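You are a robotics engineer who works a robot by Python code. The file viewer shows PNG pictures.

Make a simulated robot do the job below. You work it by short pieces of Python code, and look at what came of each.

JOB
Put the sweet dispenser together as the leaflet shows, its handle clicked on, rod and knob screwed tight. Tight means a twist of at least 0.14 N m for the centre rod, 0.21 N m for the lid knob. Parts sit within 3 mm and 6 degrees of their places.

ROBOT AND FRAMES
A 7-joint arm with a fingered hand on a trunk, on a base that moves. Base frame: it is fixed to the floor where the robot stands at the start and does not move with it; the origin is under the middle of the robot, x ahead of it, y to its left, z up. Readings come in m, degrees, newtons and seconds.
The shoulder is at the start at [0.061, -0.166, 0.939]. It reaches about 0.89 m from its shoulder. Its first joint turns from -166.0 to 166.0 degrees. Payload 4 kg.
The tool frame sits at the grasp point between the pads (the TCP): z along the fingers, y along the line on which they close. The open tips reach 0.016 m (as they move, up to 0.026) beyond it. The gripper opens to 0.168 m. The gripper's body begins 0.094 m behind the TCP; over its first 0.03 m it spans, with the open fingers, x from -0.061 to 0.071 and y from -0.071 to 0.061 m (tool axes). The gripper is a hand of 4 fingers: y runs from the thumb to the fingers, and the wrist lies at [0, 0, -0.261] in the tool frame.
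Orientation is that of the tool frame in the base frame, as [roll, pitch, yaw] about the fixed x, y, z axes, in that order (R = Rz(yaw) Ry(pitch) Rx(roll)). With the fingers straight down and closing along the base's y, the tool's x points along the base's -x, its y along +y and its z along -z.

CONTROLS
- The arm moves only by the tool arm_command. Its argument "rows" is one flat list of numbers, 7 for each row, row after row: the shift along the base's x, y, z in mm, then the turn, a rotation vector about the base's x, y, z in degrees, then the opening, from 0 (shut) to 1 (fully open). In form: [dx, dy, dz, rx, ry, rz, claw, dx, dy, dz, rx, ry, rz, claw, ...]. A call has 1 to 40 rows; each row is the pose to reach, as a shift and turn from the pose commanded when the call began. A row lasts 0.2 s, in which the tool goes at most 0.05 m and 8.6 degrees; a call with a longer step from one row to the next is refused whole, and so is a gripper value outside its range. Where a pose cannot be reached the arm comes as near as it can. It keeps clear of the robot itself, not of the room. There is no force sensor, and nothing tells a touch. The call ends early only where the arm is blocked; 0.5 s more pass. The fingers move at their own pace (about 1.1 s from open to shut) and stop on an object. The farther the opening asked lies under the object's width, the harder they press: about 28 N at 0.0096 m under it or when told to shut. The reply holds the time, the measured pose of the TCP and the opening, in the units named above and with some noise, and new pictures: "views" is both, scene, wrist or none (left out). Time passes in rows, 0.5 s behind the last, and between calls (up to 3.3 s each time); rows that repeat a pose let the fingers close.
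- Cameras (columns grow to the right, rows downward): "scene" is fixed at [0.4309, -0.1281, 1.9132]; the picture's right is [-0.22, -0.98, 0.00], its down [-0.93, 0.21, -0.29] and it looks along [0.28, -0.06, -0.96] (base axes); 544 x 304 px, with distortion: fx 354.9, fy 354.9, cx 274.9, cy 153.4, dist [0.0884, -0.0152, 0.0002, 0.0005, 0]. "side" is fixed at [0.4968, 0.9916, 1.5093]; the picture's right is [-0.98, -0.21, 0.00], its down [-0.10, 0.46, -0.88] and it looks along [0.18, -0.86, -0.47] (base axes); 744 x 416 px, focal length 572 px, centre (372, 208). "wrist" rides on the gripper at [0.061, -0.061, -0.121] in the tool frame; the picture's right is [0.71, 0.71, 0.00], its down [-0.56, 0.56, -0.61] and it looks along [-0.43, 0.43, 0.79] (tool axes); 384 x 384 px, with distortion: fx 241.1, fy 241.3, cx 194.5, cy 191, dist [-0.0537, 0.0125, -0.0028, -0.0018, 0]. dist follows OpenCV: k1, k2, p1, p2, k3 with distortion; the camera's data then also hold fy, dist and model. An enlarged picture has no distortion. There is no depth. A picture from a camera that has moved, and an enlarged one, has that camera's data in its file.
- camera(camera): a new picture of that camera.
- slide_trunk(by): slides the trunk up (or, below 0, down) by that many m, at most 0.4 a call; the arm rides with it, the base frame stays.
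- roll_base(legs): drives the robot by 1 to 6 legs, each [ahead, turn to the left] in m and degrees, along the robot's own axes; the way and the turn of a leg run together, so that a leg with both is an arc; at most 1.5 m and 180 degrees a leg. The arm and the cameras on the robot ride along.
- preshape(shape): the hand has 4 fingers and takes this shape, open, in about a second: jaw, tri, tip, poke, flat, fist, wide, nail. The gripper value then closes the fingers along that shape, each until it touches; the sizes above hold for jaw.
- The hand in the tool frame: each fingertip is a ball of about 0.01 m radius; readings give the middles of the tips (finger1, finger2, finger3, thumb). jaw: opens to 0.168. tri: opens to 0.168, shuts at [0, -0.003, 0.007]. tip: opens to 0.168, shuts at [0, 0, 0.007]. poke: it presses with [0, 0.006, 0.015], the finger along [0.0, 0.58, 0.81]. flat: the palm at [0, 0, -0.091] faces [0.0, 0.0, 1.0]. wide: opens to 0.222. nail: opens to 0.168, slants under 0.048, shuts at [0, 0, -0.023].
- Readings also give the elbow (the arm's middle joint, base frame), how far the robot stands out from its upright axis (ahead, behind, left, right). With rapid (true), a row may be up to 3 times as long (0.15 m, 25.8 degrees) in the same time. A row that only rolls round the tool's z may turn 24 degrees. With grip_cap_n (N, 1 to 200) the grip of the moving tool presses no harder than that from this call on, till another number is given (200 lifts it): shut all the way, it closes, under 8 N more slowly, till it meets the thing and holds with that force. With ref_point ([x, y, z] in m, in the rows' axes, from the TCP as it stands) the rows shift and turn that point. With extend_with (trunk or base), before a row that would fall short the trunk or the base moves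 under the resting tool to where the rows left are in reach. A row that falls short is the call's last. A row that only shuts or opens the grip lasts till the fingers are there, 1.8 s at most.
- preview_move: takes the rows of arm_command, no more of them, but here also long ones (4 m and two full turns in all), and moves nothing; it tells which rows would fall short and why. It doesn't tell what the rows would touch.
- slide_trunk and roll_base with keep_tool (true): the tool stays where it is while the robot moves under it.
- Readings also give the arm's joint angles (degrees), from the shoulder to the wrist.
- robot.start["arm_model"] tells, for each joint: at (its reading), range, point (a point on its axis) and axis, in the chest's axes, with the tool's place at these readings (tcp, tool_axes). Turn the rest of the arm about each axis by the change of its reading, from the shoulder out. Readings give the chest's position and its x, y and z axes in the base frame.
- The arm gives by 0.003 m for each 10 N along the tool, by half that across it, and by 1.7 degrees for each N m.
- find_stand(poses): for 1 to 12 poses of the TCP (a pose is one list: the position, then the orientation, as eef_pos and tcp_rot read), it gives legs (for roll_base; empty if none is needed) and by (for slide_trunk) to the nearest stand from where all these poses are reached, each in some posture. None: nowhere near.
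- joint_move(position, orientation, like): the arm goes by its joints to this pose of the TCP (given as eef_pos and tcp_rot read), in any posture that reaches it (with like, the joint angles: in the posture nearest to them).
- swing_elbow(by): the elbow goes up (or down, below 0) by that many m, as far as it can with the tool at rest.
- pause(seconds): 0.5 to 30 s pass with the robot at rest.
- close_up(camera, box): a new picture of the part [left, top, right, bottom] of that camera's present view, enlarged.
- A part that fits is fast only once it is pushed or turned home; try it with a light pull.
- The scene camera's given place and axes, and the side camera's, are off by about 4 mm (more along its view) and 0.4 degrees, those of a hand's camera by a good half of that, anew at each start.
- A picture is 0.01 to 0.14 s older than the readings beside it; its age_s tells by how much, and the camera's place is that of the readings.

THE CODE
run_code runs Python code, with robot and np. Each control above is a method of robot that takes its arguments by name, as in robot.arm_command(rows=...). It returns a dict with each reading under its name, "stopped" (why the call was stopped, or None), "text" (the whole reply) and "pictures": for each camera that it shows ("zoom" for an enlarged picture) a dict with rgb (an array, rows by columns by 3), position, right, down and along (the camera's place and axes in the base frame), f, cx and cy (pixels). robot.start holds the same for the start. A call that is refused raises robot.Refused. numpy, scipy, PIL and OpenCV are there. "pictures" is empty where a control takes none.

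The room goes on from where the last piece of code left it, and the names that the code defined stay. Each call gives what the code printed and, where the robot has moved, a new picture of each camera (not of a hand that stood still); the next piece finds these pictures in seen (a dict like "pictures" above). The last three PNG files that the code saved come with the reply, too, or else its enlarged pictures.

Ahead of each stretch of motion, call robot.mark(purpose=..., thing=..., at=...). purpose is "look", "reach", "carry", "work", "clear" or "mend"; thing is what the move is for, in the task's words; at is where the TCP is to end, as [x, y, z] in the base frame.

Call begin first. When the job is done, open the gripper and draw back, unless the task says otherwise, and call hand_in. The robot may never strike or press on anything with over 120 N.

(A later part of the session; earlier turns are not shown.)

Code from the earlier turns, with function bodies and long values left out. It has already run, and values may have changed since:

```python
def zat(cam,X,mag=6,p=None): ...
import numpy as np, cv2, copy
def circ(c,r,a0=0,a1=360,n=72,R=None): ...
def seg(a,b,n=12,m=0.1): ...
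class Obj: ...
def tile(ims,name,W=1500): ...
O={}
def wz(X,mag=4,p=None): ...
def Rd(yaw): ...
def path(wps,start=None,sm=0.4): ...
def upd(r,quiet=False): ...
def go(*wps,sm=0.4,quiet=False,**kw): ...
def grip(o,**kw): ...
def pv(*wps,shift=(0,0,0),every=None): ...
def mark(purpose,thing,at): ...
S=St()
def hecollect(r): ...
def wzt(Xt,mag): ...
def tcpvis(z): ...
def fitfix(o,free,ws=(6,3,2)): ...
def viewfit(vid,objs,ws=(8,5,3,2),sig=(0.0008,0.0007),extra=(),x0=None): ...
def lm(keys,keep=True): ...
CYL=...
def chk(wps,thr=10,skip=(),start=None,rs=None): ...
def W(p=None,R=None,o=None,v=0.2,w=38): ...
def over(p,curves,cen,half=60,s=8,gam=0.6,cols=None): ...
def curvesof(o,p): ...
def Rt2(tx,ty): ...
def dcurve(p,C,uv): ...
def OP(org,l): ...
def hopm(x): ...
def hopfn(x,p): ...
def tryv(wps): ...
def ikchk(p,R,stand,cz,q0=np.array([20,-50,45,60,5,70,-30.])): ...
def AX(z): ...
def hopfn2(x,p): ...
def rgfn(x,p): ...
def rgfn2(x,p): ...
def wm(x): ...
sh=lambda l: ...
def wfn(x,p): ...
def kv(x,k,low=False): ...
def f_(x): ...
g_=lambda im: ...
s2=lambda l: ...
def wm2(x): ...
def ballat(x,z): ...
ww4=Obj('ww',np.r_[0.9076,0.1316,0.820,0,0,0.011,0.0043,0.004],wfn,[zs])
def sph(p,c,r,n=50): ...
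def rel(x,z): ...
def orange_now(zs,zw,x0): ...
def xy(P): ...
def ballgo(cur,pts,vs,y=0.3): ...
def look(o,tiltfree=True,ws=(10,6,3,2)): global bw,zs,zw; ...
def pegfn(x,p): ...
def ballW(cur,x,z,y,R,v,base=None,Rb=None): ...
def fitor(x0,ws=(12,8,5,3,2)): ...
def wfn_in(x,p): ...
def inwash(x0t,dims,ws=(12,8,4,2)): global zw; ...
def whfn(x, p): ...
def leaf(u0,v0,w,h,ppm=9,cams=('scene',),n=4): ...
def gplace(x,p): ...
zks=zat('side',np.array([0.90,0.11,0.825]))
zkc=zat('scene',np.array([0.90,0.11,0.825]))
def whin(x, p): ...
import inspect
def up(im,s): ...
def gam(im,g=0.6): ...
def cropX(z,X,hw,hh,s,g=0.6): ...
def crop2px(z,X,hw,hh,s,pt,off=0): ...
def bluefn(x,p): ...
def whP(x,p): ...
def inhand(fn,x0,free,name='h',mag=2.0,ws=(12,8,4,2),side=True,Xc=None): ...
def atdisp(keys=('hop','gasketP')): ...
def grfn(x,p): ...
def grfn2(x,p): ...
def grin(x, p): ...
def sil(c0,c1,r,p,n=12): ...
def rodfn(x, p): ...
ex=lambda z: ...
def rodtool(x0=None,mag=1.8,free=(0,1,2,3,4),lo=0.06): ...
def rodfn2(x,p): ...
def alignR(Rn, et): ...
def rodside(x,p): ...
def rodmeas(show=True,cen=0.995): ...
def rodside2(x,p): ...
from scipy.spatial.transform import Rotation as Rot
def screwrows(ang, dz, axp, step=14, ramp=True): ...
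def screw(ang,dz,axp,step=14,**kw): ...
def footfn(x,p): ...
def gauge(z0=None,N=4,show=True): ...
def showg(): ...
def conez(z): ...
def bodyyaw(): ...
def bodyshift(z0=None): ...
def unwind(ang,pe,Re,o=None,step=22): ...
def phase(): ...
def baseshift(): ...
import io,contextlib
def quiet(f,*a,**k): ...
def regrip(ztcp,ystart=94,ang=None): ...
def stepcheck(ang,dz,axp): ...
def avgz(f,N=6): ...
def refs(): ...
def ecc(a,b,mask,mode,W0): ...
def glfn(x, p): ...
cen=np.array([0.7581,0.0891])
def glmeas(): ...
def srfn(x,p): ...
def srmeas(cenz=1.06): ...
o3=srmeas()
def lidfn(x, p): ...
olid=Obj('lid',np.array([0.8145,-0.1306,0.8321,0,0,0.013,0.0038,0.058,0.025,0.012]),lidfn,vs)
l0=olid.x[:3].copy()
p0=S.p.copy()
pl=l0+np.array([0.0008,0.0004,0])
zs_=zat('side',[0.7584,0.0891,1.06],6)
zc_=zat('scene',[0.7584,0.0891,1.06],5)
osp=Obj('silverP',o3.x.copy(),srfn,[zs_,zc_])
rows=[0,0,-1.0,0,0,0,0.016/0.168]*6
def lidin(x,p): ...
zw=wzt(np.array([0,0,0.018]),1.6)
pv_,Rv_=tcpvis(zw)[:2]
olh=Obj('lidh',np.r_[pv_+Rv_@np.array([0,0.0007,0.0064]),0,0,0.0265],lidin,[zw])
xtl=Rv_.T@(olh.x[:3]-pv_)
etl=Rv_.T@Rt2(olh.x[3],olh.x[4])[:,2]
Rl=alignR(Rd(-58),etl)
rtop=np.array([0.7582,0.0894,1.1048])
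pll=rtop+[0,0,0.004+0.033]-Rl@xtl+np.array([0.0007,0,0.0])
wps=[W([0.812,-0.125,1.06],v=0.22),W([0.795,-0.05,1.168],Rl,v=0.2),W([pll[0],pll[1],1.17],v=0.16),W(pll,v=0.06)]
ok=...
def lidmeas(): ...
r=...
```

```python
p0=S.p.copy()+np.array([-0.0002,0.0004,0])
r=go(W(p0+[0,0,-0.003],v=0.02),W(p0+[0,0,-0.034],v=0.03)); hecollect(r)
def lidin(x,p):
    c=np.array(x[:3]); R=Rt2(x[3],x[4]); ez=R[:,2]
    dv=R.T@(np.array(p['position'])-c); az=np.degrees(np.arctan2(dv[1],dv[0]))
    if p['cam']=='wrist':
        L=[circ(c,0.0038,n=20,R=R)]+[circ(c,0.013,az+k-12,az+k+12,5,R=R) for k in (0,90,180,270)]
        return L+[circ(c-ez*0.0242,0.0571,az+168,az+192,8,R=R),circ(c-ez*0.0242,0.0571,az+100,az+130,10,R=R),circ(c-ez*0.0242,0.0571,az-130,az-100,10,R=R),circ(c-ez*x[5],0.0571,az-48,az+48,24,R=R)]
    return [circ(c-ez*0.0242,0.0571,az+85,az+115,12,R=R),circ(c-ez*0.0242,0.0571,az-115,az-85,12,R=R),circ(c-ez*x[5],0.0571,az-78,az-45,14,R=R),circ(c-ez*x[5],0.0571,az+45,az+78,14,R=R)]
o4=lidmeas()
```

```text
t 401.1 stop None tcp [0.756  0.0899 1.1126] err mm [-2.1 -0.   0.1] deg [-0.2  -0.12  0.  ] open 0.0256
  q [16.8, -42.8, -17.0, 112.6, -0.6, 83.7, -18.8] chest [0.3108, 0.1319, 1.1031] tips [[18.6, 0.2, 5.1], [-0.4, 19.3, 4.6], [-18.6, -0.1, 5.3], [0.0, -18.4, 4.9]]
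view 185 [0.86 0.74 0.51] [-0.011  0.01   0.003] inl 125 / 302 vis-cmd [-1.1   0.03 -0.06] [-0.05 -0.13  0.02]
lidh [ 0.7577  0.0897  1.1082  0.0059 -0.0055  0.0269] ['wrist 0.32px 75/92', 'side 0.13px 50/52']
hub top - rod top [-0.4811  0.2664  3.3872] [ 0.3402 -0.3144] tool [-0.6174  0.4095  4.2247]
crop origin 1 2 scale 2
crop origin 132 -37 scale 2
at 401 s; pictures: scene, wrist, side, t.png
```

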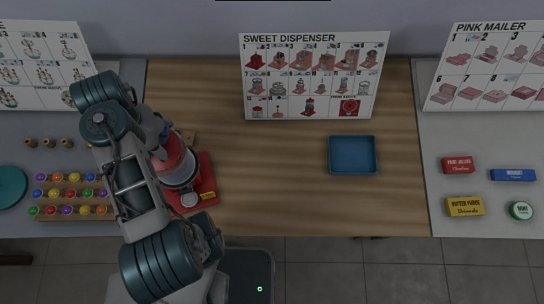

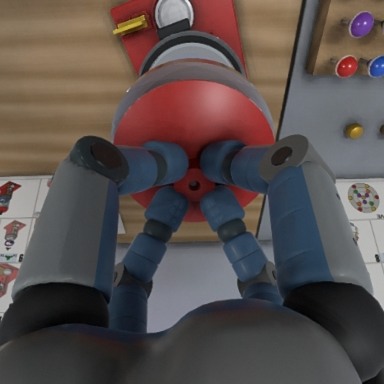

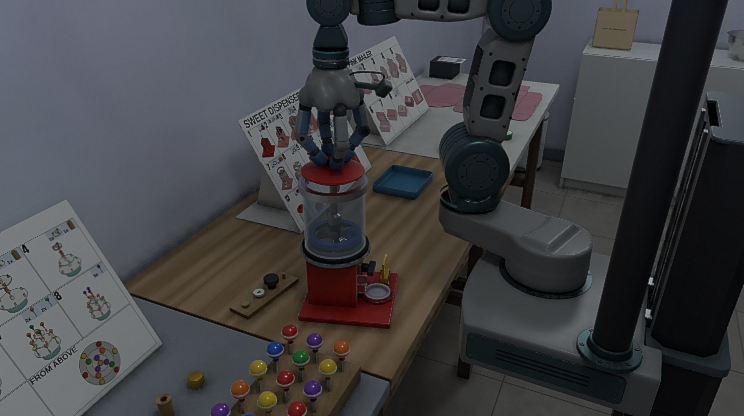

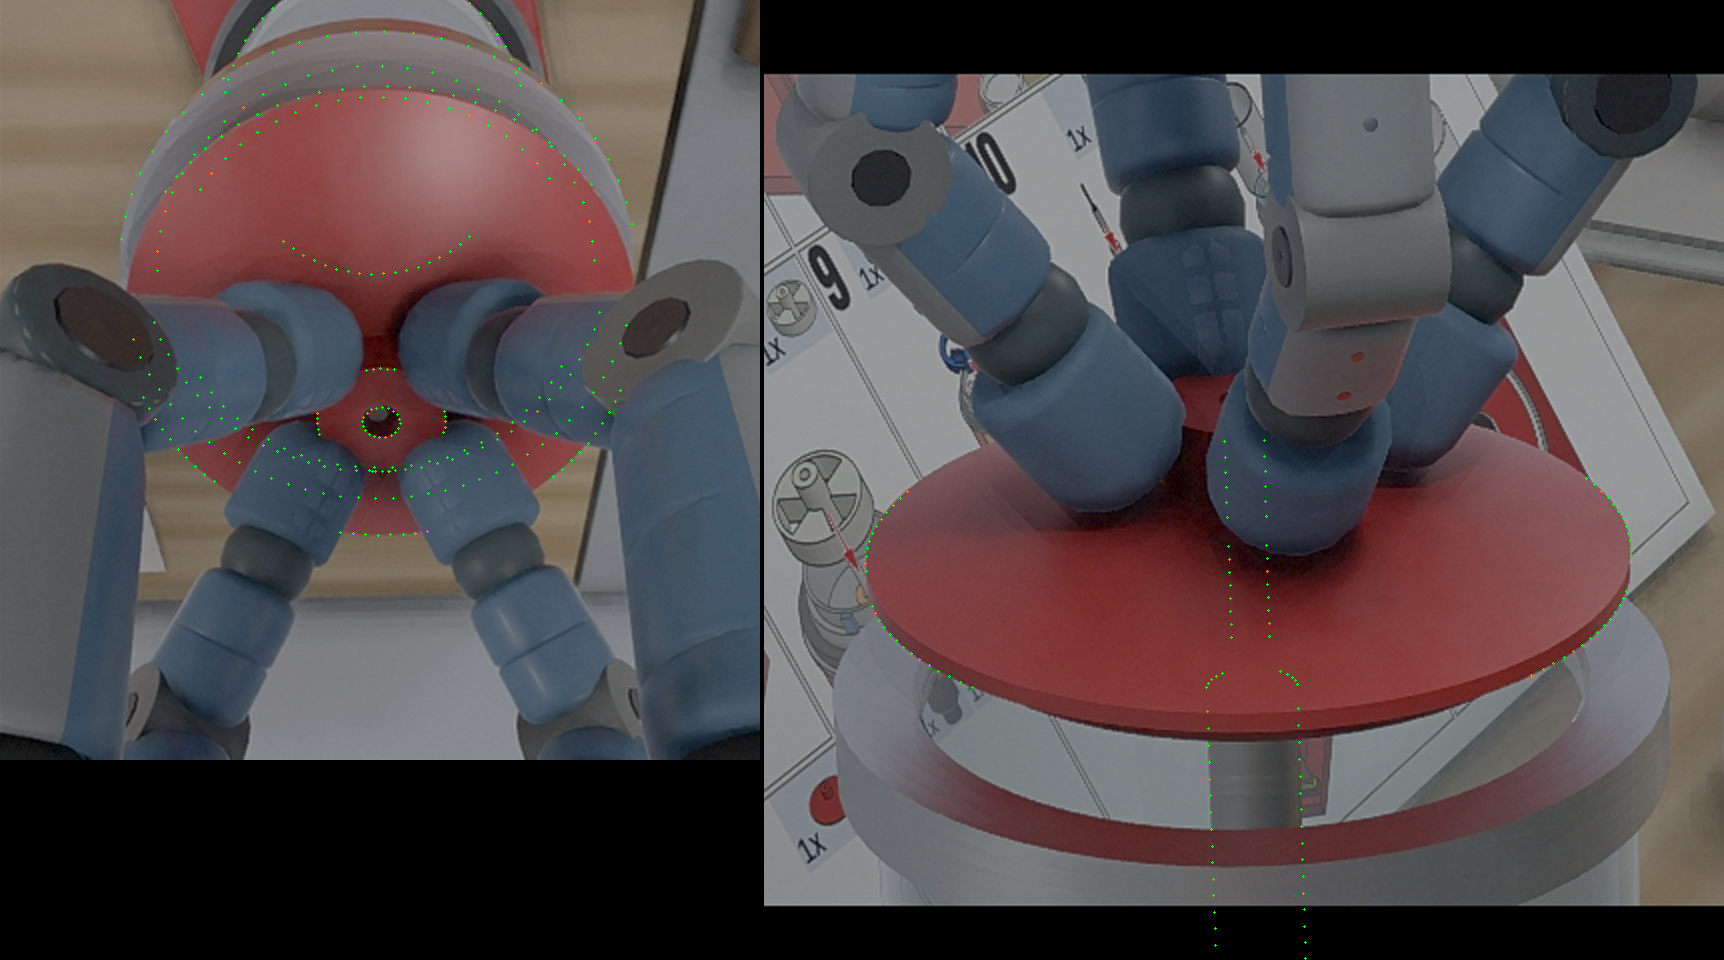

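```python
p0=S.p.copy()+np.array([0.0003,-0.0002,0])
r=go(W(p0+[0,0,-0.011],v=0.03),W(p0+[0,0,-0.0190],v=0.016)); hecollect(r)
o4=lidmeas()
```

```text
t 402.7 stop None tcp [0.7561 0.0901 1.0945] err mm [-2.3  0.4  1. ] deg [-0.2  -0.12  0.  ] open 0.0257
  q [17.0, -43.2, -16.7, 116.1, -0.3, 79.8, -18.9] chest [0.3105, 0.1318, 1.1031] tips [[18.6, 0.2, 5.1], [-0.4, 19.3, 4.6], [-18.6, -0.1, 5.3], [0.0, -18.4, 4.9]]
view 186 [0.74 0.21 0.06] [-0.003  0.006  0.001] inl 152 / 302 vis-cmd [-0.62  0.44  0.24] [-0.03 -0.13 -0.03]
lidh [0.7588 0.0898 1.0894 0.0004 0.0013 0.0269] ['wrist 0.53px 58/92', 'side 0.13px 50/52']
hub top - rod top [  0.5632   0.4484 -15.4352] [0.0228 0.075 ] tool [-0.7865  0.6234  4.3506]
crop origin 1 2 scale 2
crop origin 132 -37 scale 2
at 403 s; pictures: scene, wrist, side, t.png
```

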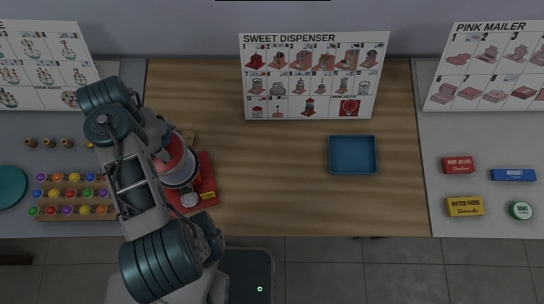

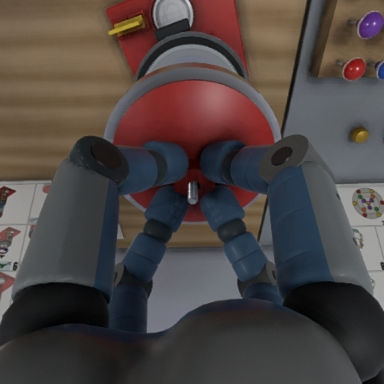

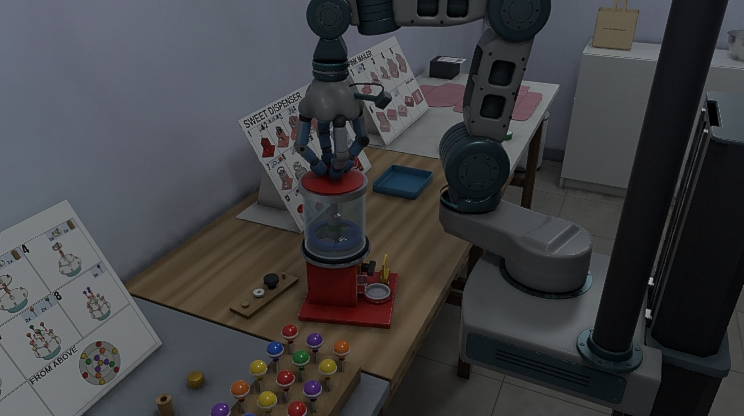

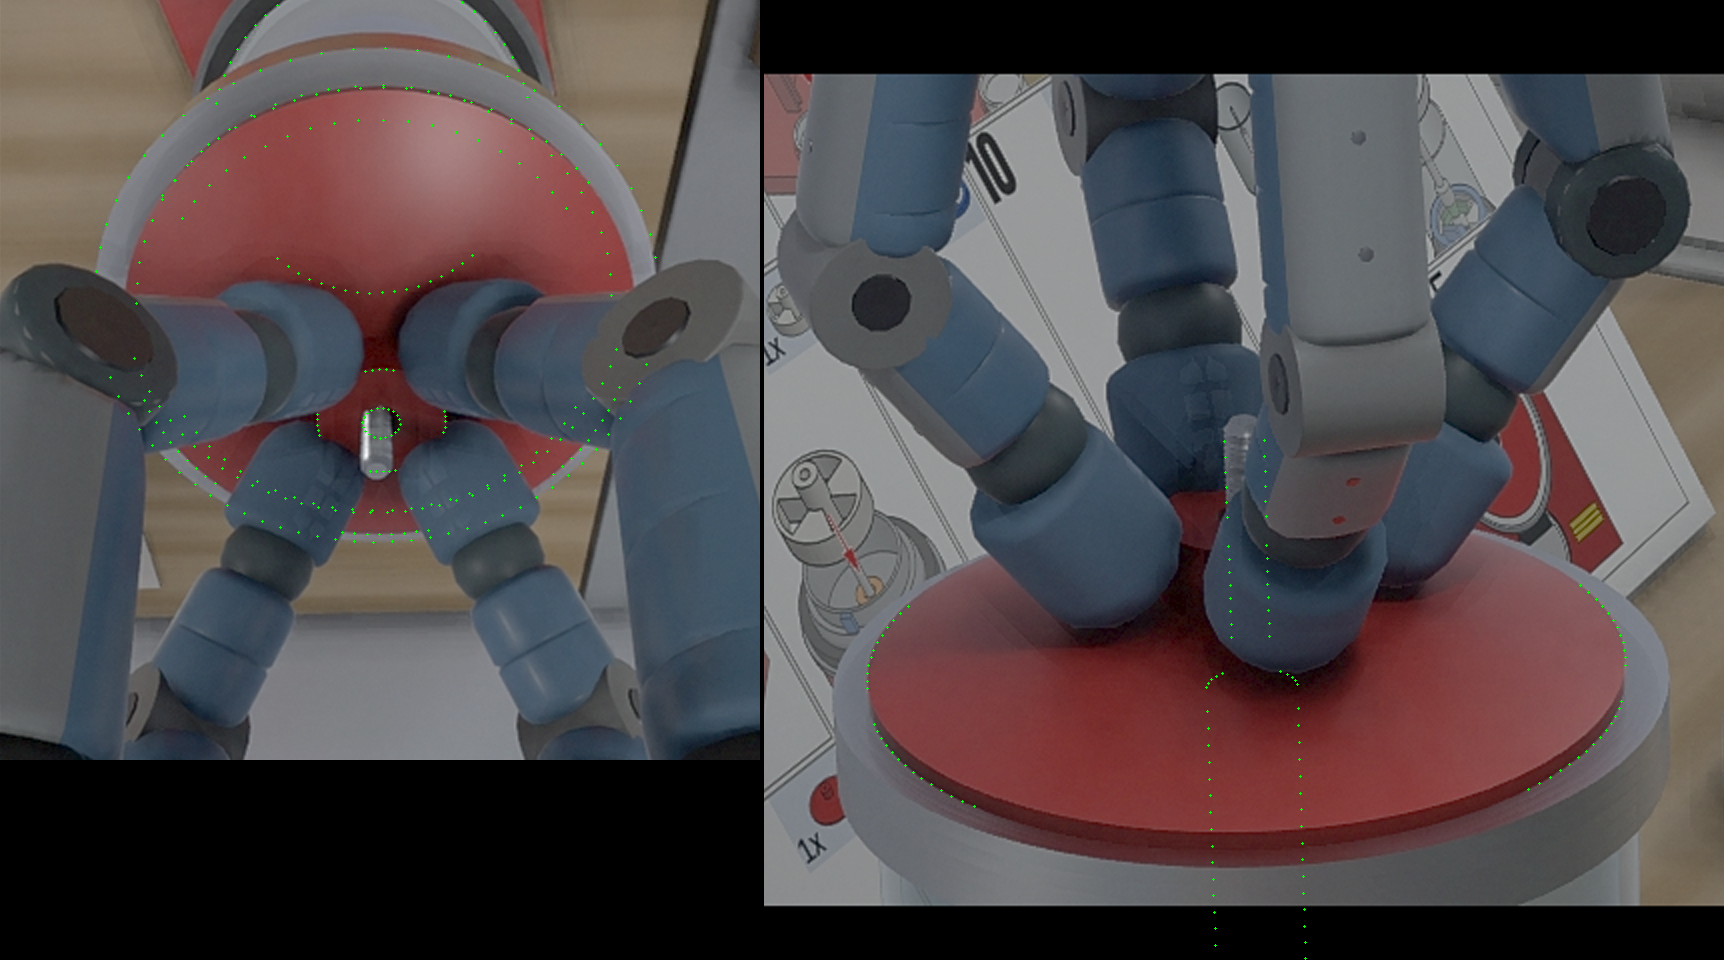

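```python
am=robot.start['arm_model']
print(am if isinstance(am,str) else {k:(v if not isinstance(v,list) else v) for k,v in am.items()} if isinstance(am,dict) else am)
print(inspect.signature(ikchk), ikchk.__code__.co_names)
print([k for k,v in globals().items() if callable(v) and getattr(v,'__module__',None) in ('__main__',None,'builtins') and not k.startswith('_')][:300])
```

```text
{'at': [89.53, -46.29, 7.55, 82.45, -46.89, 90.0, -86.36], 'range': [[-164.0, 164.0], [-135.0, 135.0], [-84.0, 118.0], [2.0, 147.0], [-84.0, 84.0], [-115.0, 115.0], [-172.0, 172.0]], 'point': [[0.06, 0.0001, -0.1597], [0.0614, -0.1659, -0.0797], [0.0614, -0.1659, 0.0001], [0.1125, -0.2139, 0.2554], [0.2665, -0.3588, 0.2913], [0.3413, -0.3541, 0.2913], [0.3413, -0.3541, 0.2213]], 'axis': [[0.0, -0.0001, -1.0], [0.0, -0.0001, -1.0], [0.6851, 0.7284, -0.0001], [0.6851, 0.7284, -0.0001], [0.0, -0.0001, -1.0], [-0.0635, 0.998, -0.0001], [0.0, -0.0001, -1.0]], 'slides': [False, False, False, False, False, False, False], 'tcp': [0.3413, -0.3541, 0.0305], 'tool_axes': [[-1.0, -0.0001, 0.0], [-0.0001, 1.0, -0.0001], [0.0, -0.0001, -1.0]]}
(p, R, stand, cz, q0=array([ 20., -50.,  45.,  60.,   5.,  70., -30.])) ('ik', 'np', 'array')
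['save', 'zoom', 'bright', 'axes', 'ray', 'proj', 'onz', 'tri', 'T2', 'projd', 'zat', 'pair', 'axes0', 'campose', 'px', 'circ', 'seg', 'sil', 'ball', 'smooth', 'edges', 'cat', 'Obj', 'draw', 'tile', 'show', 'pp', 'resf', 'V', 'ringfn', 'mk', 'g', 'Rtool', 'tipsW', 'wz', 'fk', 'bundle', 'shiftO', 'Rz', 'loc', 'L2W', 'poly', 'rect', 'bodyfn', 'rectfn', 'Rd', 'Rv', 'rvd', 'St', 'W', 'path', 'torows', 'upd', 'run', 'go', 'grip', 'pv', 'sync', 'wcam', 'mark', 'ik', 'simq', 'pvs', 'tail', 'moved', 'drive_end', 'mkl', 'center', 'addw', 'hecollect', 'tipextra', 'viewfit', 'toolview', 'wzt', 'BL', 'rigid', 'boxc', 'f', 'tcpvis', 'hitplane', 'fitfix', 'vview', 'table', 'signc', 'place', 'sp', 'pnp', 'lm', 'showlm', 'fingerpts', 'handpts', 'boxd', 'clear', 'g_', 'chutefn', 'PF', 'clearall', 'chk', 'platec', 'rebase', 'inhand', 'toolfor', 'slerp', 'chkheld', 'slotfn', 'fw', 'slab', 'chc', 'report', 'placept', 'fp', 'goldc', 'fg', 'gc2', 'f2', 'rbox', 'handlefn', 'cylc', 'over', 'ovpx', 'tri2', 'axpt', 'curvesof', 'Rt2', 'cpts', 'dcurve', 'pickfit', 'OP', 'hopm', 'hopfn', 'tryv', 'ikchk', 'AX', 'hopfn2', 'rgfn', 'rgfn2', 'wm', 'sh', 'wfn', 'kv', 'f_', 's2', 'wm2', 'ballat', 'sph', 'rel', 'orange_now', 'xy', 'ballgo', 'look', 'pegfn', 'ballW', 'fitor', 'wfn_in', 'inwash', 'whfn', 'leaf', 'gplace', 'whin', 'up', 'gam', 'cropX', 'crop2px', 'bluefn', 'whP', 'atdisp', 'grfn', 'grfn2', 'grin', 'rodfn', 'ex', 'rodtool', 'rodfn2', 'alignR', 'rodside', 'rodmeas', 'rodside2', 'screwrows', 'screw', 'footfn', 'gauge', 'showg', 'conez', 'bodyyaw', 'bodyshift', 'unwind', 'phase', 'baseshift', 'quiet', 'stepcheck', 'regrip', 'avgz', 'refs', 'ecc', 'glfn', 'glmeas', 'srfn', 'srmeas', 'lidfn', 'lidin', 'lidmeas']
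at 403 s; pictures: none, as the robot has not moved
```

```python
AM=robot.start['arm_model']; A0=np.array(AM['at']); AP=np.array(AM['point']); AA=np.array(AM['axis'])
def links(q,cp,cR):
    # rigid transform (R,t) of each link 1..7, from the start pose in chest axes to the world
    R=np.eye(3); t=np.zeros(3); out=[]
    for i in range(7):
        Q=Rot.from_rotvec(np.radians(q[i]-A0[i])*AA[i]/np.linalg.norm(AA[i])).as_matrix()
        t=R@(AP[i]-Q@AP[i])+t; R=R@Q
        out.append((cR@R,cR@t+cp))
    return out
def cylpts(c,ax,r,h0,h1,n=24,m=3):
    ax=np.array(ax,float)/np.linalg.norm(ax); u=np.cross(ax,[0.3,0.5,0.81]); u/=np.linalg.norm(u); v=np.cross(ax,u)
    a=np.linspace(0,2*np.pi,n,endpoint=False)
    return np.concatenate([c+ax*h+r*(np.outer(np.cos(a),u)+np.outer(np.sin(a),v)) for h in np.linspace(h0,h1,m)])
fd=(AP[4]-AP[3]); fd[2]=0; fd/=np.linalg.norm(fd); sd=np.array([-fd[1],fd[0],0])
def armpts(q,cp,cR,P=dict(r5=0.047,l5=0.047,r6=0.043,l6=0.045,hf=0.032,wf=0.04,r4=0.06,l4=0.055)):
    Ls=links(q,cp,cR); T=lambda i,X:(Ls[i][0]@X.T).T+Ls[i][1]
    out={}
    out['j5']=T(3,cylpts(AP[4],[0,0,1],P['r5'],-P['l5'],P['l5']))
    out['j6']=T(4,cylpts(AP[5],AA[5],P['r6'],-P['l6'],P['l6']))
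    out['j4']=T(2,cylpts(AP[3],AA[3],P['r4'],-P['l4'],P['l4']))
    e=AP[3].copy(); e[2]=AP[4][2]
    out['fore']=T(3,np.array([e+(AP[4]-e)*s+sd*w+[0,0,h] for s in np.linspace(0.15,0.9,10) for w in (-P['wf'],0,P['wf']) for h in (-P['hf'],P['hf'])]))
    out['j7']=T(5,cylpts(AP[6],[0,0,1],0.036,-0.045,0.0))
    return out
rr=r; qn=np.array(r['joint angles']); cp=np.array(r['chest position']); cR=np.array(r['chest axes']).T
Lk=links(qn,cp,cR); print(Lk[6][0]@np.array(AM['tcp'])+Lk[6][1], r['eef_pos'], Lk[2][0]@AP[3]+Lk[2][1], r['elbow'])
ap=armpts(qn,cp,cR)
zsd=zat('side',[0.65,0.08,1.33],2.2); zsc=zat('scene',[0.68,0.1,1.35],1.6)
tile([over(zsd,list(ap.values()),[0.65,0.08,1.33],230,2),over(zsc,list(ap.values()),[0.68,0.1,1.35],150,3)],'t.png',1900)
```

```text
[0.7569 0.0902 1.0926] [0.7561, 0.0901, 1.0945] [0.4722 0.025  1.3648] [0.472, 0.0256, 1.3662]
crop origin 142 -162 scale 2
crop origin 12 7 scale 3
at 403 s; pictures: t.png
```

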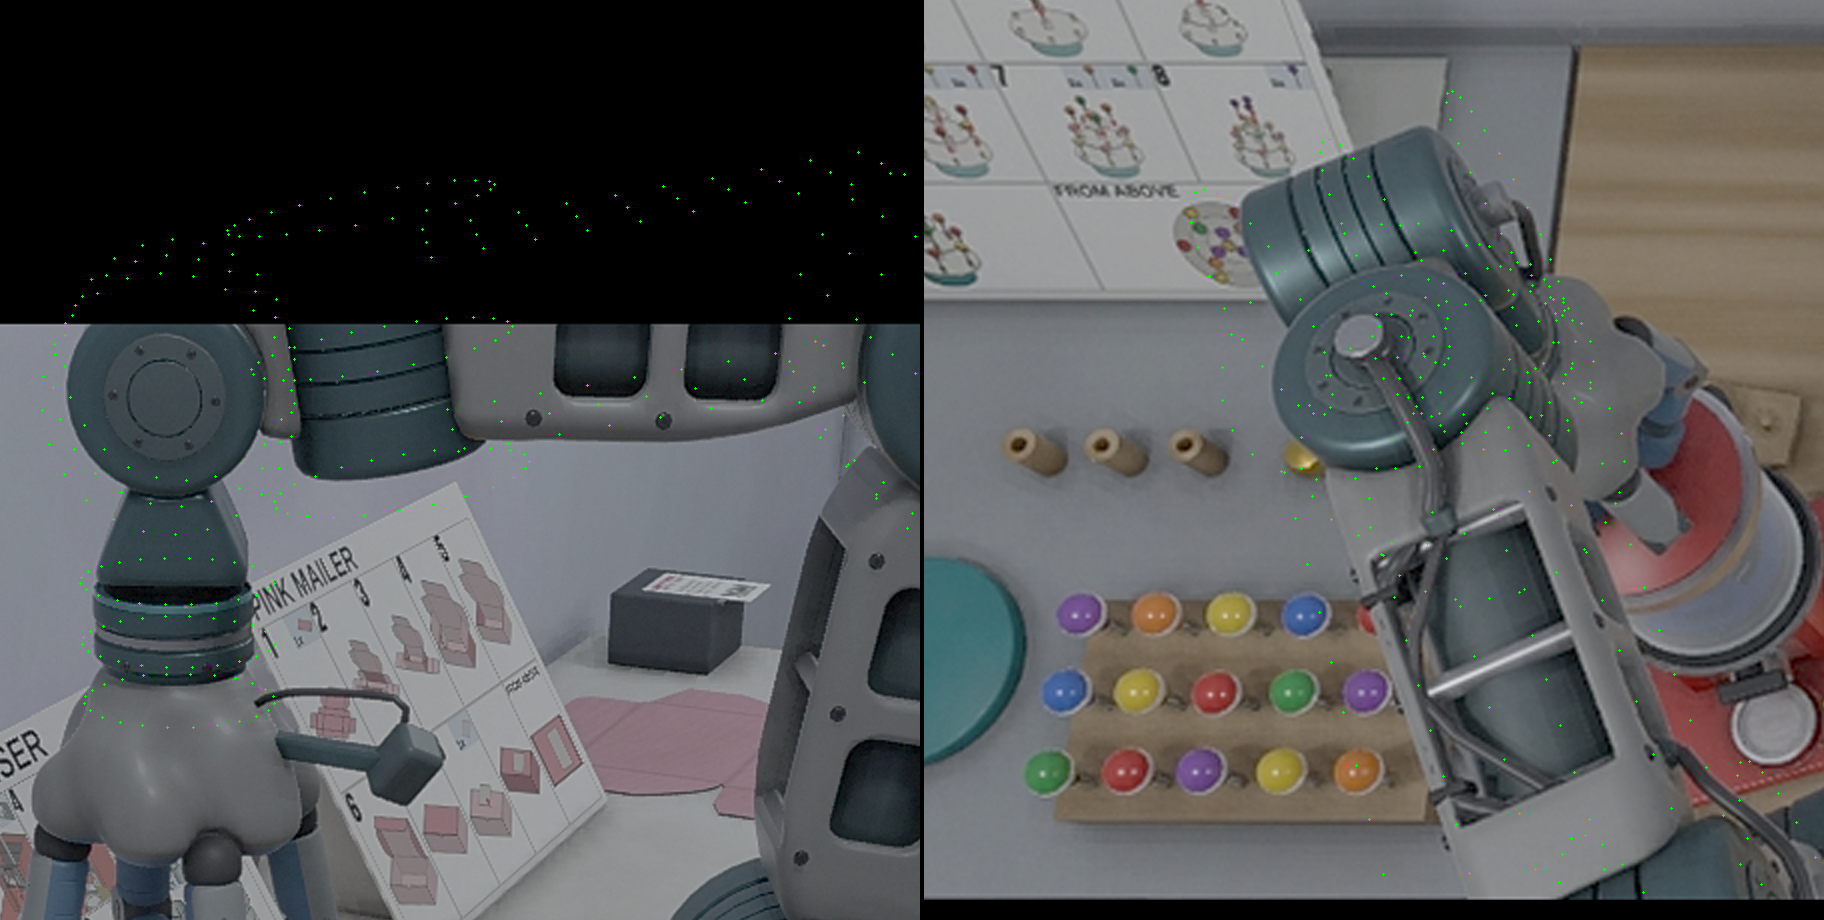

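```python
from scipy.optimize import least_squares
PA=dict(r5=0.039,l5=0.04,r6=0.037,l6=0.042,hf=0.036,wf=0.036,r4=0.06,l4=0.055)
TA=np.array(AM['tool_axes']).T
def ikq1(p,R,q1,q0):
    def res(y):
        Lk=links(np.r_[q1,y],cp,cR)[6]
        return np.r_[(Lk[0]@np.array(AM['tcp'])+Lk[1]-p)*1000,Rot.from_matrix(Lk[0]@TA@R.T).as_rotvec(degrees=True)*3]
    s=least_squares(res,q0[1:]); return np.r_[q1,s.x],s.cost
DISP=[(0.0682,0.9302),(0.0632,1.0625),(0.057,1.0655),(0.04,1.0715),(0.025,1.076),(0.013,1.0935),(0.003,1.105)]
def dispd(P):
    r=np.linalg.norm(P[:,:2]-[0.7583,0.0892],axis=1); z=P[:,2]
    return np.min([np.hypot(np.maximum(r-a,0),np.maximum(z-h,0)) for a,h in DISP],axis=0)
for nm,p,yaw in (('washer',np.array([0.9076,0.1313,0.828]),-67),('knob',np.array([0.894,0.0965,0.834]),-67)):
    q=np.array([17,-43,20,110,0,50,-20.])
    for q1 in (-10,5,17,35,55,75,95):
        q,c=ikq1(p,Rd(yaw),q1,q); ap=armpts(q,cp,cR,PA)
        print(nm,q.round(0),round(c,3),{k:round(float(dispd(v).min())*1000) for k,v in ap.items()})
```

```text
washer [-10.  -7.  34. 110.  -0.  36. -19.] 0.0 {'j5': 49, 'j6': 56, 'j4': 141, 'fore': 75, 'j7': 56}
washer [  5. -28.  36. 106.  -0.  38. -13.] 0.0 {'j5': 48, 'j6': 59, 'j4': 135, 'fore': 75, 'j7': 56}
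washer [ 17. -44.  39. 100.  -0.  40.  -9.] 0.0 {'j5': 47, 'j6': 59, 'j4': 127, 'fore': 69, 'j7': 56}
washer [ 35. -66.  47.  86.  -0.  47.  -5.] 0.0 {'j5': 43, 'j6': 59, 'j4': 110, 'fore': 56, 'j7': 56}
washer [ 55. -88.  59.  63.  -0.  58.  -4.] 0.0 {'j5': 32, 'j6': 59, 'j4': 88, 'fore': 32, 'j7': 56}
washer [  75. -107.   84.   15.   -0.   80.   -4.] 15.394 {'j5': 0, 'j6': 49, 'j4': 28, 'fore': 0, 'j7': 48}
washer [  95. -125.   84.   15.   -0.   72.   -7.] 588.244 {'j5': 0, 'j6': 3, 'j4': 77, 'fore': 0, 'j7': 6}
knob [-10.  -2.  31. 114.  -0.  35. -25.] 0.0 {'j5': 44, 'j6': 43, 'j4': 152, 'fore': 69, 'j7': 37}
knob [  5. -23.  32. 111.  -0.  36. -18.] 0.0 {'j5': 42, 'j6': 43, 'j4': 149, 'fore': 66, 'j7': 37}
knob [ 17. -40.  35. 106.  -0.  38. -14.] 0.0 {'j5': 40, 'j6': 43, 'j4': 145, 'fore': 63, 'j7': 37}
knob [ 35. -62.  42.  94.  -0.  44.  -9.] 0.0 {'j5': 35, 'j6': 42, 'j4': 135, 'fore': 51, 'j7': 37}
knob [ 55. -84.  52.  74.  -0.  54.  -7.] 0.0 {'j5': 28, 'j6': 41, 'j4': 117, 'fore': 33, 'j7': 37}
knob [  75. -104.   70.   40.   -0.   70.   -7.] 0.0 {'j5': 7, 'j6': 41, 'j4': 72, 'fore': 5, 'j7': 37}
knob [  95. -122.   83.   15.   -0.   76.  -10.] 242.274 {'j5': 0, 'j6': 8, 'j4': 79, 'fore': 0, 'j7': 5}
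at 403 s; pictures: none, as the robot has not moved
```

```python
Xk=np.array([0.899,0.112,0.822])
zk1=zat('side',Xk,6)
print(zks['cam'],zkc['cam'],ww4.x)
def knobfn(x,p):
    # x: top centre, tilts, phase, vertex r, head height
    c=np.array(x[:3]); R=Rt2(x[3],x[4]); ez=R[:,2]; cam=np.array(p['position']); L=[]
    for k in range(10):
        a0=x[5]+k*np.pi/5; a1=a0+np.pi/5
        v0=R@np.array([np.cos(a0),np.sin(a0),0])*x[6]; v1=R@np.array([np.cos(a1),np.sin(a1),0])*x[6]
        n=(v0+v1); n/=np.linalg.norm(n); d=cam-c; d/=np.linalg.norm(d); f=n@d
        if f<-0.08: L.append(seg(c+v0-ez*0.0004,c+v1-ez*0.0004,n=6,m=0.15))
        elif f>0.12: L.append(seg(c+v0-ez*x[7],c+v1-ez*x[7],n=6,m=0.15))
    return L
best=None
for ph in np.arange(0,36,6):
    o=Obj('knob',np.array([0.894,0.0968,0.833,0,0,np.radians(ph),0.0157,0.0105]),knobfn,[zk1,zkc])
    s=io.StringIO()
    try:
        with contextlib.redirect_stdout(s): fitfix(o,[0,1,2,5,6,7],ws=(4,3,2))
    except Exception as e: print(ph,e); continue
    print(ph,s.getvalue().strip())
```

```text
side scene [0.9076 0.1313 0.82   0.     0.     0.011  0.0043 0.004 ]
0 operands could not be broadcast together with shapes (48,2) (54,2) 
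6 operands could not be broadcast together with shapes (60,2) (48,2) 
12 operands could not be broadcast together with shapes (60,2) (54,2) 
18 operands could not be broadcast together with shapes (54,2) (60,2) 
24 operands could not be broadcast together with shapes (54,2) (60,2) 
30 operands could not be broadcast together with shapes (54,2) (48,2)
at 403 s; pictures: 1389_zoom.png
```

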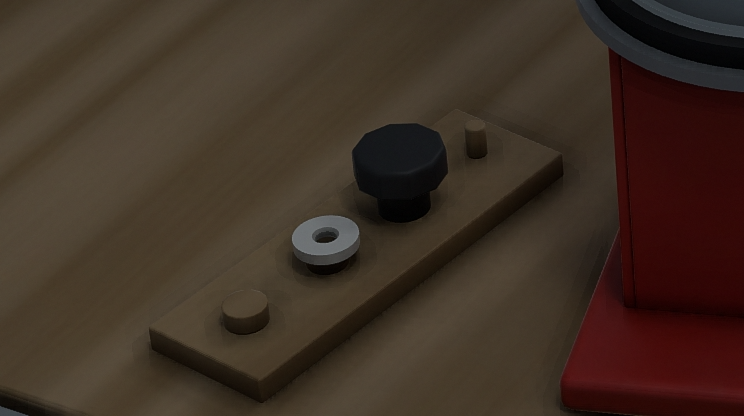

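```python
def mkknob(x0,skip=None):
    x0=np.array(x0,float)
    def fn(x,p):
        c=np.array(x[:3]); R=Rt2(x[3],x[4]); ez=R[:,2]; cam=np.array(p['position']); L=[]
        d=cam-x0[:3]; d/=np.linalg.norm(d)
        for k in range(10):
            am=x0[5]+(k+0.5)*np.pi/5; f=np.array([np.cos(am),np.sin(am),0])@d
            if skip and skip(p,np.degrees(am)): continue
            a0=x[5]+k*np.pi/5; a1=a0+np.pi/5
            v0=R@np.array([np.cos(a0),np.sin(a0),0])*x[6]; v1=R@np.array([np.cos(a1),np.sin(a1),0])*x[6]
            if f<-0.05: L.append(seg(c+v0-ez*0.0004,c+v1-ez*0.0004,n=6,m=0.15))
            elif f>0.08: L.append(seg(c+v0-ez*x[7],c+v1-ez*x[7],n=6,m=0.15))
        return L
    return fn
res=[]
for ph in np.arange(0,36,6):
    x0=np.array([0.894,0.0968,0.833,0,0,np.radians(ph),0.0157,0.0105])
    o=Obj('knob',x0.copy(),mkknob(x0),[zk1,zkc]); fitfix(o,[0,1,2,5,6,7],ws=(4,3,2)); res.append(o)
```

```text
knob [0.8938 0.0968 0.8337 0.     0.     0.2261 0.0159 0.0105] ['side 0.28px 44/60', 'scene 0.45px 47/54']
knob [0.8938 0.0969 0.8339 0.     0.     0.2521 0.0157 0.0108] ['side 0.23px 44/48', 'scene 0.32px 53/60']
knob [0.8939 0.0969 0.8339 0.     0.     0.2518 0.0157 0.0107] ['side 0.19px 51/60', 'scene 0.41px 53/60']
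knob [0.8939 0.0969 0.8338 0.     0.     0.251  0.0157 0.0107] ['side 0.21px 57/60', 'scene 0.39px 49/54']
knob [0.8939 0.0968 0.8338 0.     0.     0.2568 0.0156 0.0108] ['side 0.21px 50/60', 'scene 0.36px 43/48']
knob [0.8939 0.0969 0.8337 0.     0.     0.3036 0.0159 0.0107] ['side 0.36px 51/60', 'scene 0.46px 36/48']
at 403 s; pictures: none, as the robot has not moved
```

```python
x0=res[3].x.copy(); okn=Obj('knob',x0.copy(),mkknob(x0),[zk1,zkc]); fitfix(okn,[0,1,2,5,6,7],ws=(3,2))
oww=Obj('ww',ww4.x.copy(),wfn,[zk1,zkc]); fitfix(oww,[0,1,2,3,4,5,6,7],ws=(4,3,2))
tile([over(zk1,curvesof(okn,zk1)+curvesof(oww,zk1),Xk,100,5),over(zkc,curvesof(okn,zkc)+curvesof(oww,zkc),Xk,75,6)],'t.png',1950)
d=okn.x[:2]-oww.x[:2]; print(np.linalg.norm(d),np.degrees(np.arctan2(d[1],d[0])),np.degrees(okn.x[5]))
```

```text
knob [0.8939 0.0969 0.8339 0.     0.     0.2518 0.0157 0.0107] ['side 0.19px 51/60', 'scene 0.41px 53/60']
ww [ 0.9079  0.1312  0.8202 -0.0012 -0.0012  0.011   0.0043  0.0041] ['side 0.08px 92/92', 'scene 0.17px 85/92']
crop origin 270 100 scale 5
crop origin 188 97 scale 6
0.03699501854723385 -112.21203609025376 14.428889462380543
at 403 s; pictures: t.png
```

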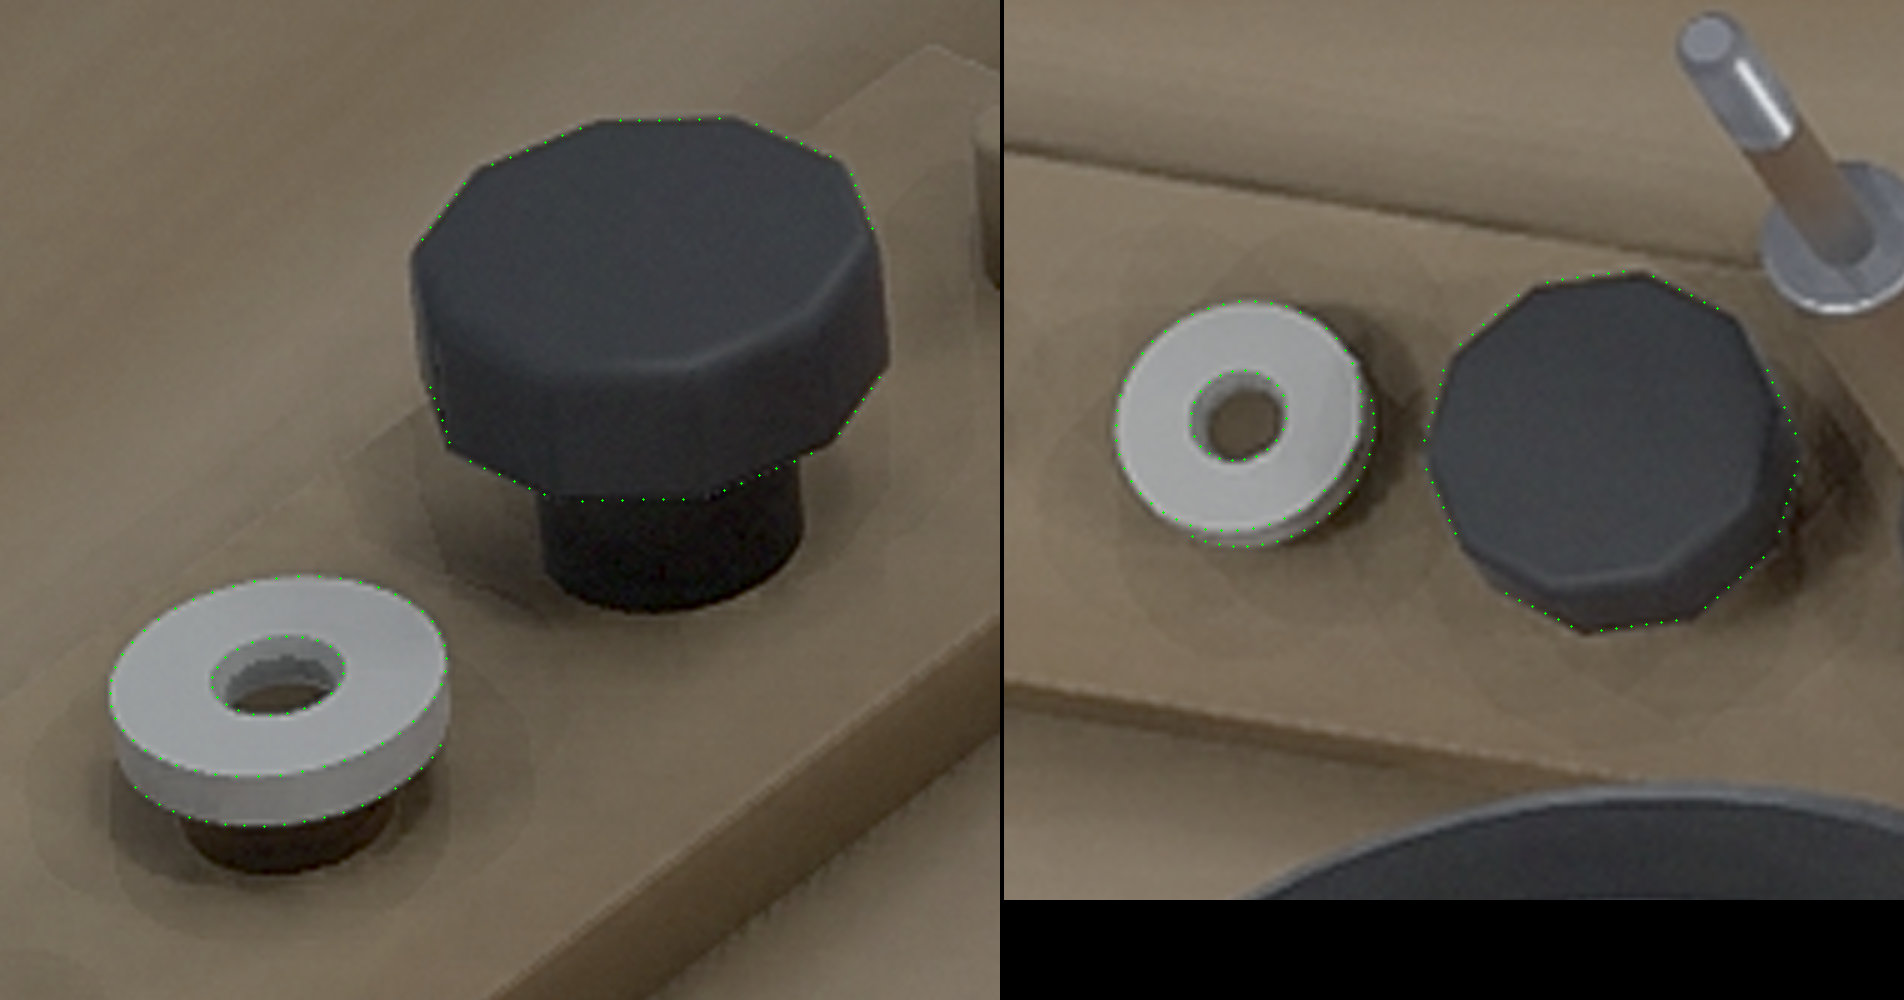

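```python
O['ww']=oww; O['knob']=okn
O['lidP']=o4
w0=oww.x[:3].copy(); ur=np.array([np.cos(np.radians(67.8)),np.sin(np.radians(67.8)),0])
pw_=w0+0.003*ur+np.array([0.0006,0.0003,0])
yw=67.8+45-270
CYL['knob']=(okn.x[0],okn.x[1],0.0157,0.8339); CYL['ww']=(w0[0],w0[1],0.011,0.8202); CYL.pop('lid',None); CYL.pop('lidrim',None); CYL['lidhubP']=(0.7585,0.0895,0.013,1.0895)
mark('clear','red lid',[0.7584,0.0897,1.135])
r=grip(0.04,grip_cap_n=20)
p0=S.p.copy()
wps=[W([p0[0],p0[1],1.138],v=0.12),W([0.90,0.13,1.135],Rd(-112),o=0.036,v=0.18),W([pw_[0]+0.004,pw_[1]+0.001,1.05],Rd(-135),v=0.16),W([pw_[0]+0.003,pw_[1]+0.001,0.93],Rd(yw),v=0.18),W([pw_[0],pw_[1],0.885],v=0.12)]
print(yw,pv(*wps)); chk(wps,thr=25)
```

```text
t 403.6 stop None tcp [0.7561 0.09   1.0942] err mm [-2.3  0.3  0.7] deg [-0.2  -0.12  0.  ] open 0.0403
  q [17.0, -43.2, -16.7, 116.2, -0.4, 79.8, -18.9] chest [0.3106, 0.1318, 1.103] tips [[28.1, 0.0, 6.1], [0.1, 27.8, 5.9], [-28.2, 0.0, 5.9], [-0.2, -28.9, 6.9]]
-157.2 every row is in reach
clearance {'f1-rodP': (16.0, 1), 'f1-glassP': (23.0, 1), 'f1-silverP': (17.1, 1), 'f1-lidhubP': (6.7, 1), 'f2-rodP': (15.9, 1), 'f2-glassP': (23.3, 1), 'f2-silverP': (17.4, 1), 'f2-lidhubP': (6.6, 1), 'f3-rodP': (15.0, 1), 'f3-glassP': (23.0, 1), 'f3-silverP': (17.1, 1), 'f3-lidhubP': (6.3, 1), 'th-rodP': (15.1, 1), 'th-glassP': (22.6, 1), 'th-silverP': (16.7, 1), 'th-lidhubP': (6.4, 1), 'f3-hopA': (18.4, 20), 'f3-gasket': (21.7, 20)} rows 20
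at 404 s; pictures: scene, wrist, side
```

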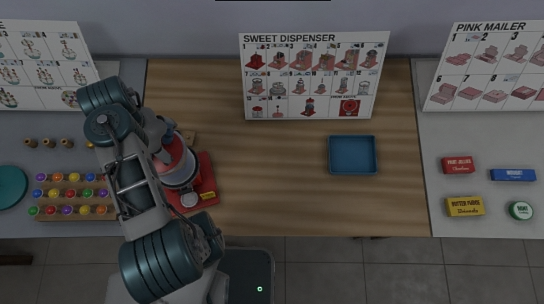

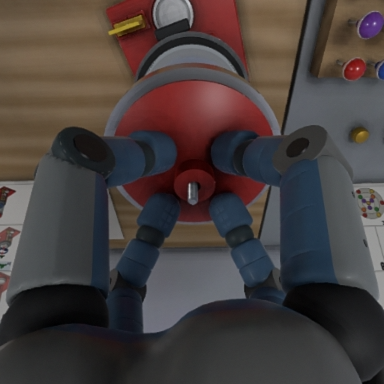

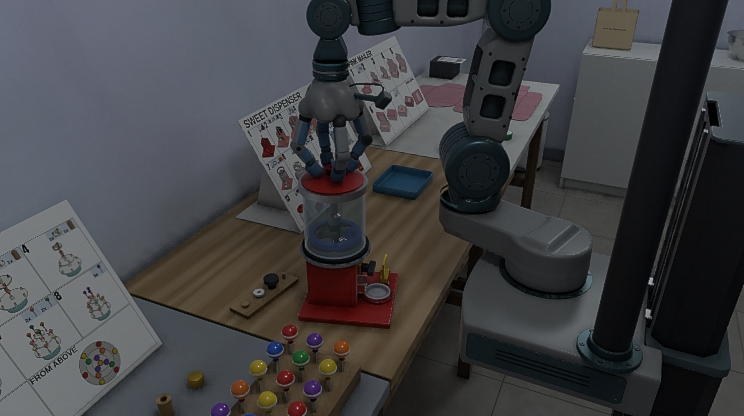

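```python
mark('reach','white washer',[pw_[0],pw_[1],0.8285])
wps[1]=W([0.90,0.13,1.135],Rd(-112),v=0.18)
r=go(*wps); hecollect(r)
def armclear(r):
    ap=armpts(np.array(r['joint angles']),np.array(r['chest position']),np.array(r['chest axes']).T,PA)
    print('arm clearance',{k:round(float(dispd(v).min())*1000) for k,v in ap.items()})
armclear(r)
zw=wz(Xk,3); viewfit(S.n,[],extra=[(oww,zw),(okn,zw)])
pv_,Rv_=tcpvis(zw)[:2]; print('washer-hand',(w0-pv_)*1000)
tile([over(zw,curvesof(oww,zw)+curvesof(okn,zw),Xk,190,2)],'t.png',1900)
```

```text
t 408.1 stop None tcp [0.9072 0.1345 0.8861] err mm [-2.4  0.2  1.1] deg [-0.25  0.33  0.1 ] open 0.0399
  q [-10.0, -7.6, 26.1, 109.1, 0.3, 45.1, 71.1] chest [0.3106, 0.1318, 1.1031] tips [[28.9, -0.1, 7.2], [-0.7, 29.3, 7.7], [-29.3, 0.5, 6.5], [-0.2, -28.9, 6.9]]
arm clearance {'j5': 90, 'j6': 86, 'j4': 170, 'fore': 101, 'j7': 57}
view 188 [ 1.09 -0.73 -0.6 ] [0.006 0.009 0.004] inl 124 / 152 vis-cmd [-0.14 -0.08 -0.38] [-0.13  0.21  0.3 ]
washer-hand [ -1.5885  -2.9984 -64.4568]
crop origin -1 6 scale 2
at 408 s; pictures: scene, wrist, side, t.png
```

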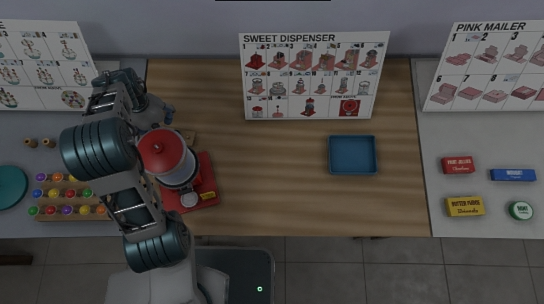

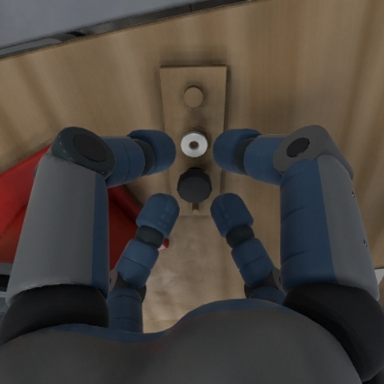

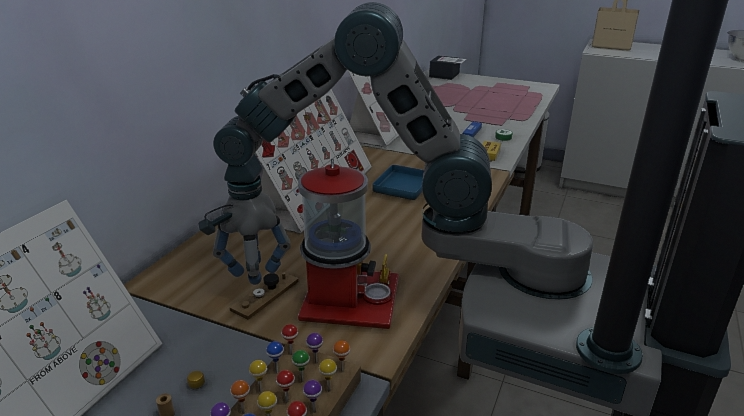

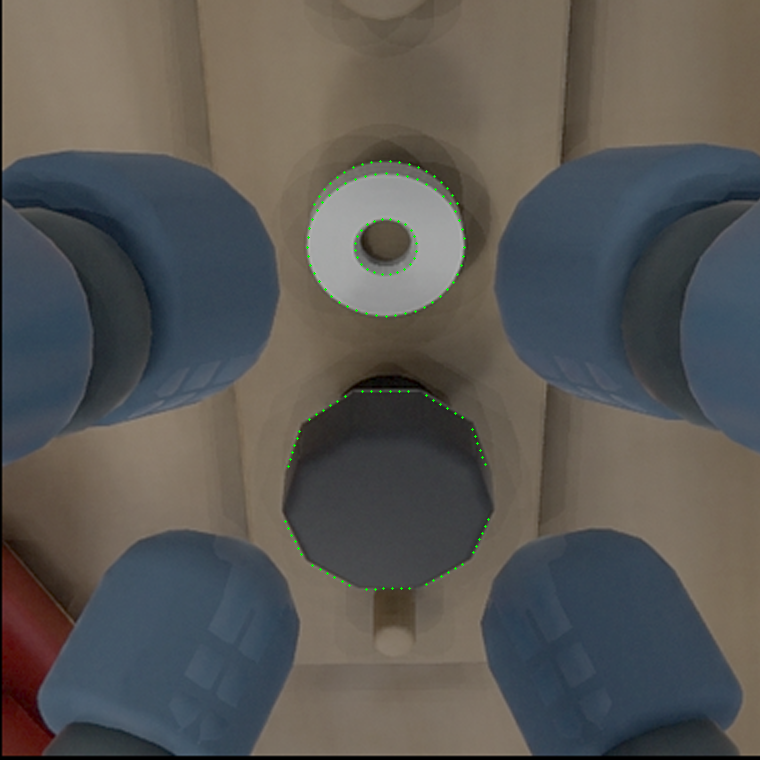

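```python
pn=S.p+np.array([-0.0004,0.0001,0]); 
r=go(W([pn[0],pn[1],0.848],v=0.08),W([pn[0],pn[1],0.8287],v=0.03)); hecollect(r); armclear(r)
zw=wz(w0,3); zs_=zat('side',w0+[0,0,0.005],6); viewfit(S.n,[],extra=[(oww,zw),(okn,zw)])
pv_,Rv_=tcpvis(zw)[:2]; print('washer-hand',(w0-pv_)*1000,'tool',Rv_.T@(w0-pv_)*1000)
tile([over(zw,curvesof(oww,zw)+curvesof(okn,zw),w0,190,2),over(zs_,curvesof(oww,zs_)+curvesof(okn,zs_),w0+[0,0,0.005],140,4)],'t.png',1900)
```

```text
t 410.0 stop None tcp [0.907  0.1346 0.8267] err mm [-2.2  0.2 -2. ] deg [-0.25  0.33  0.1 ] open 0.0399
  q [-10.2, -7.4, 34.4, 109.8, 0.3, 36.1, 71.1] chest [0.3106, 0.1319, 1.1031] tips [[28.9, -0.1, 7.2], [-0.7, 29.3, 7.7], [-29.3, 0.5, 6.5], [-0.2, -28.9, 6.9]]
arm clearance {'j5': 50, 'j6': 57, 'j4': 140, 'fore': 75, 'j7': 57}
view 189 [ 0.65 -0.92 -0.5 ] [0.005 0.004 0.002] inl 111 / 152 vis-cmd [ 0.01  0.06 -1.04] [-0.2   0.28  0.2 ]
washer-hand [-1.3394 -3.2363 -7.504 ] tool [-2.4535  2.4456  7.5217]
crop origin 0 6 scale 2
crop origin 230 60 scale 4
at 410 s; pictures: scene, wrist, side, t.png
```

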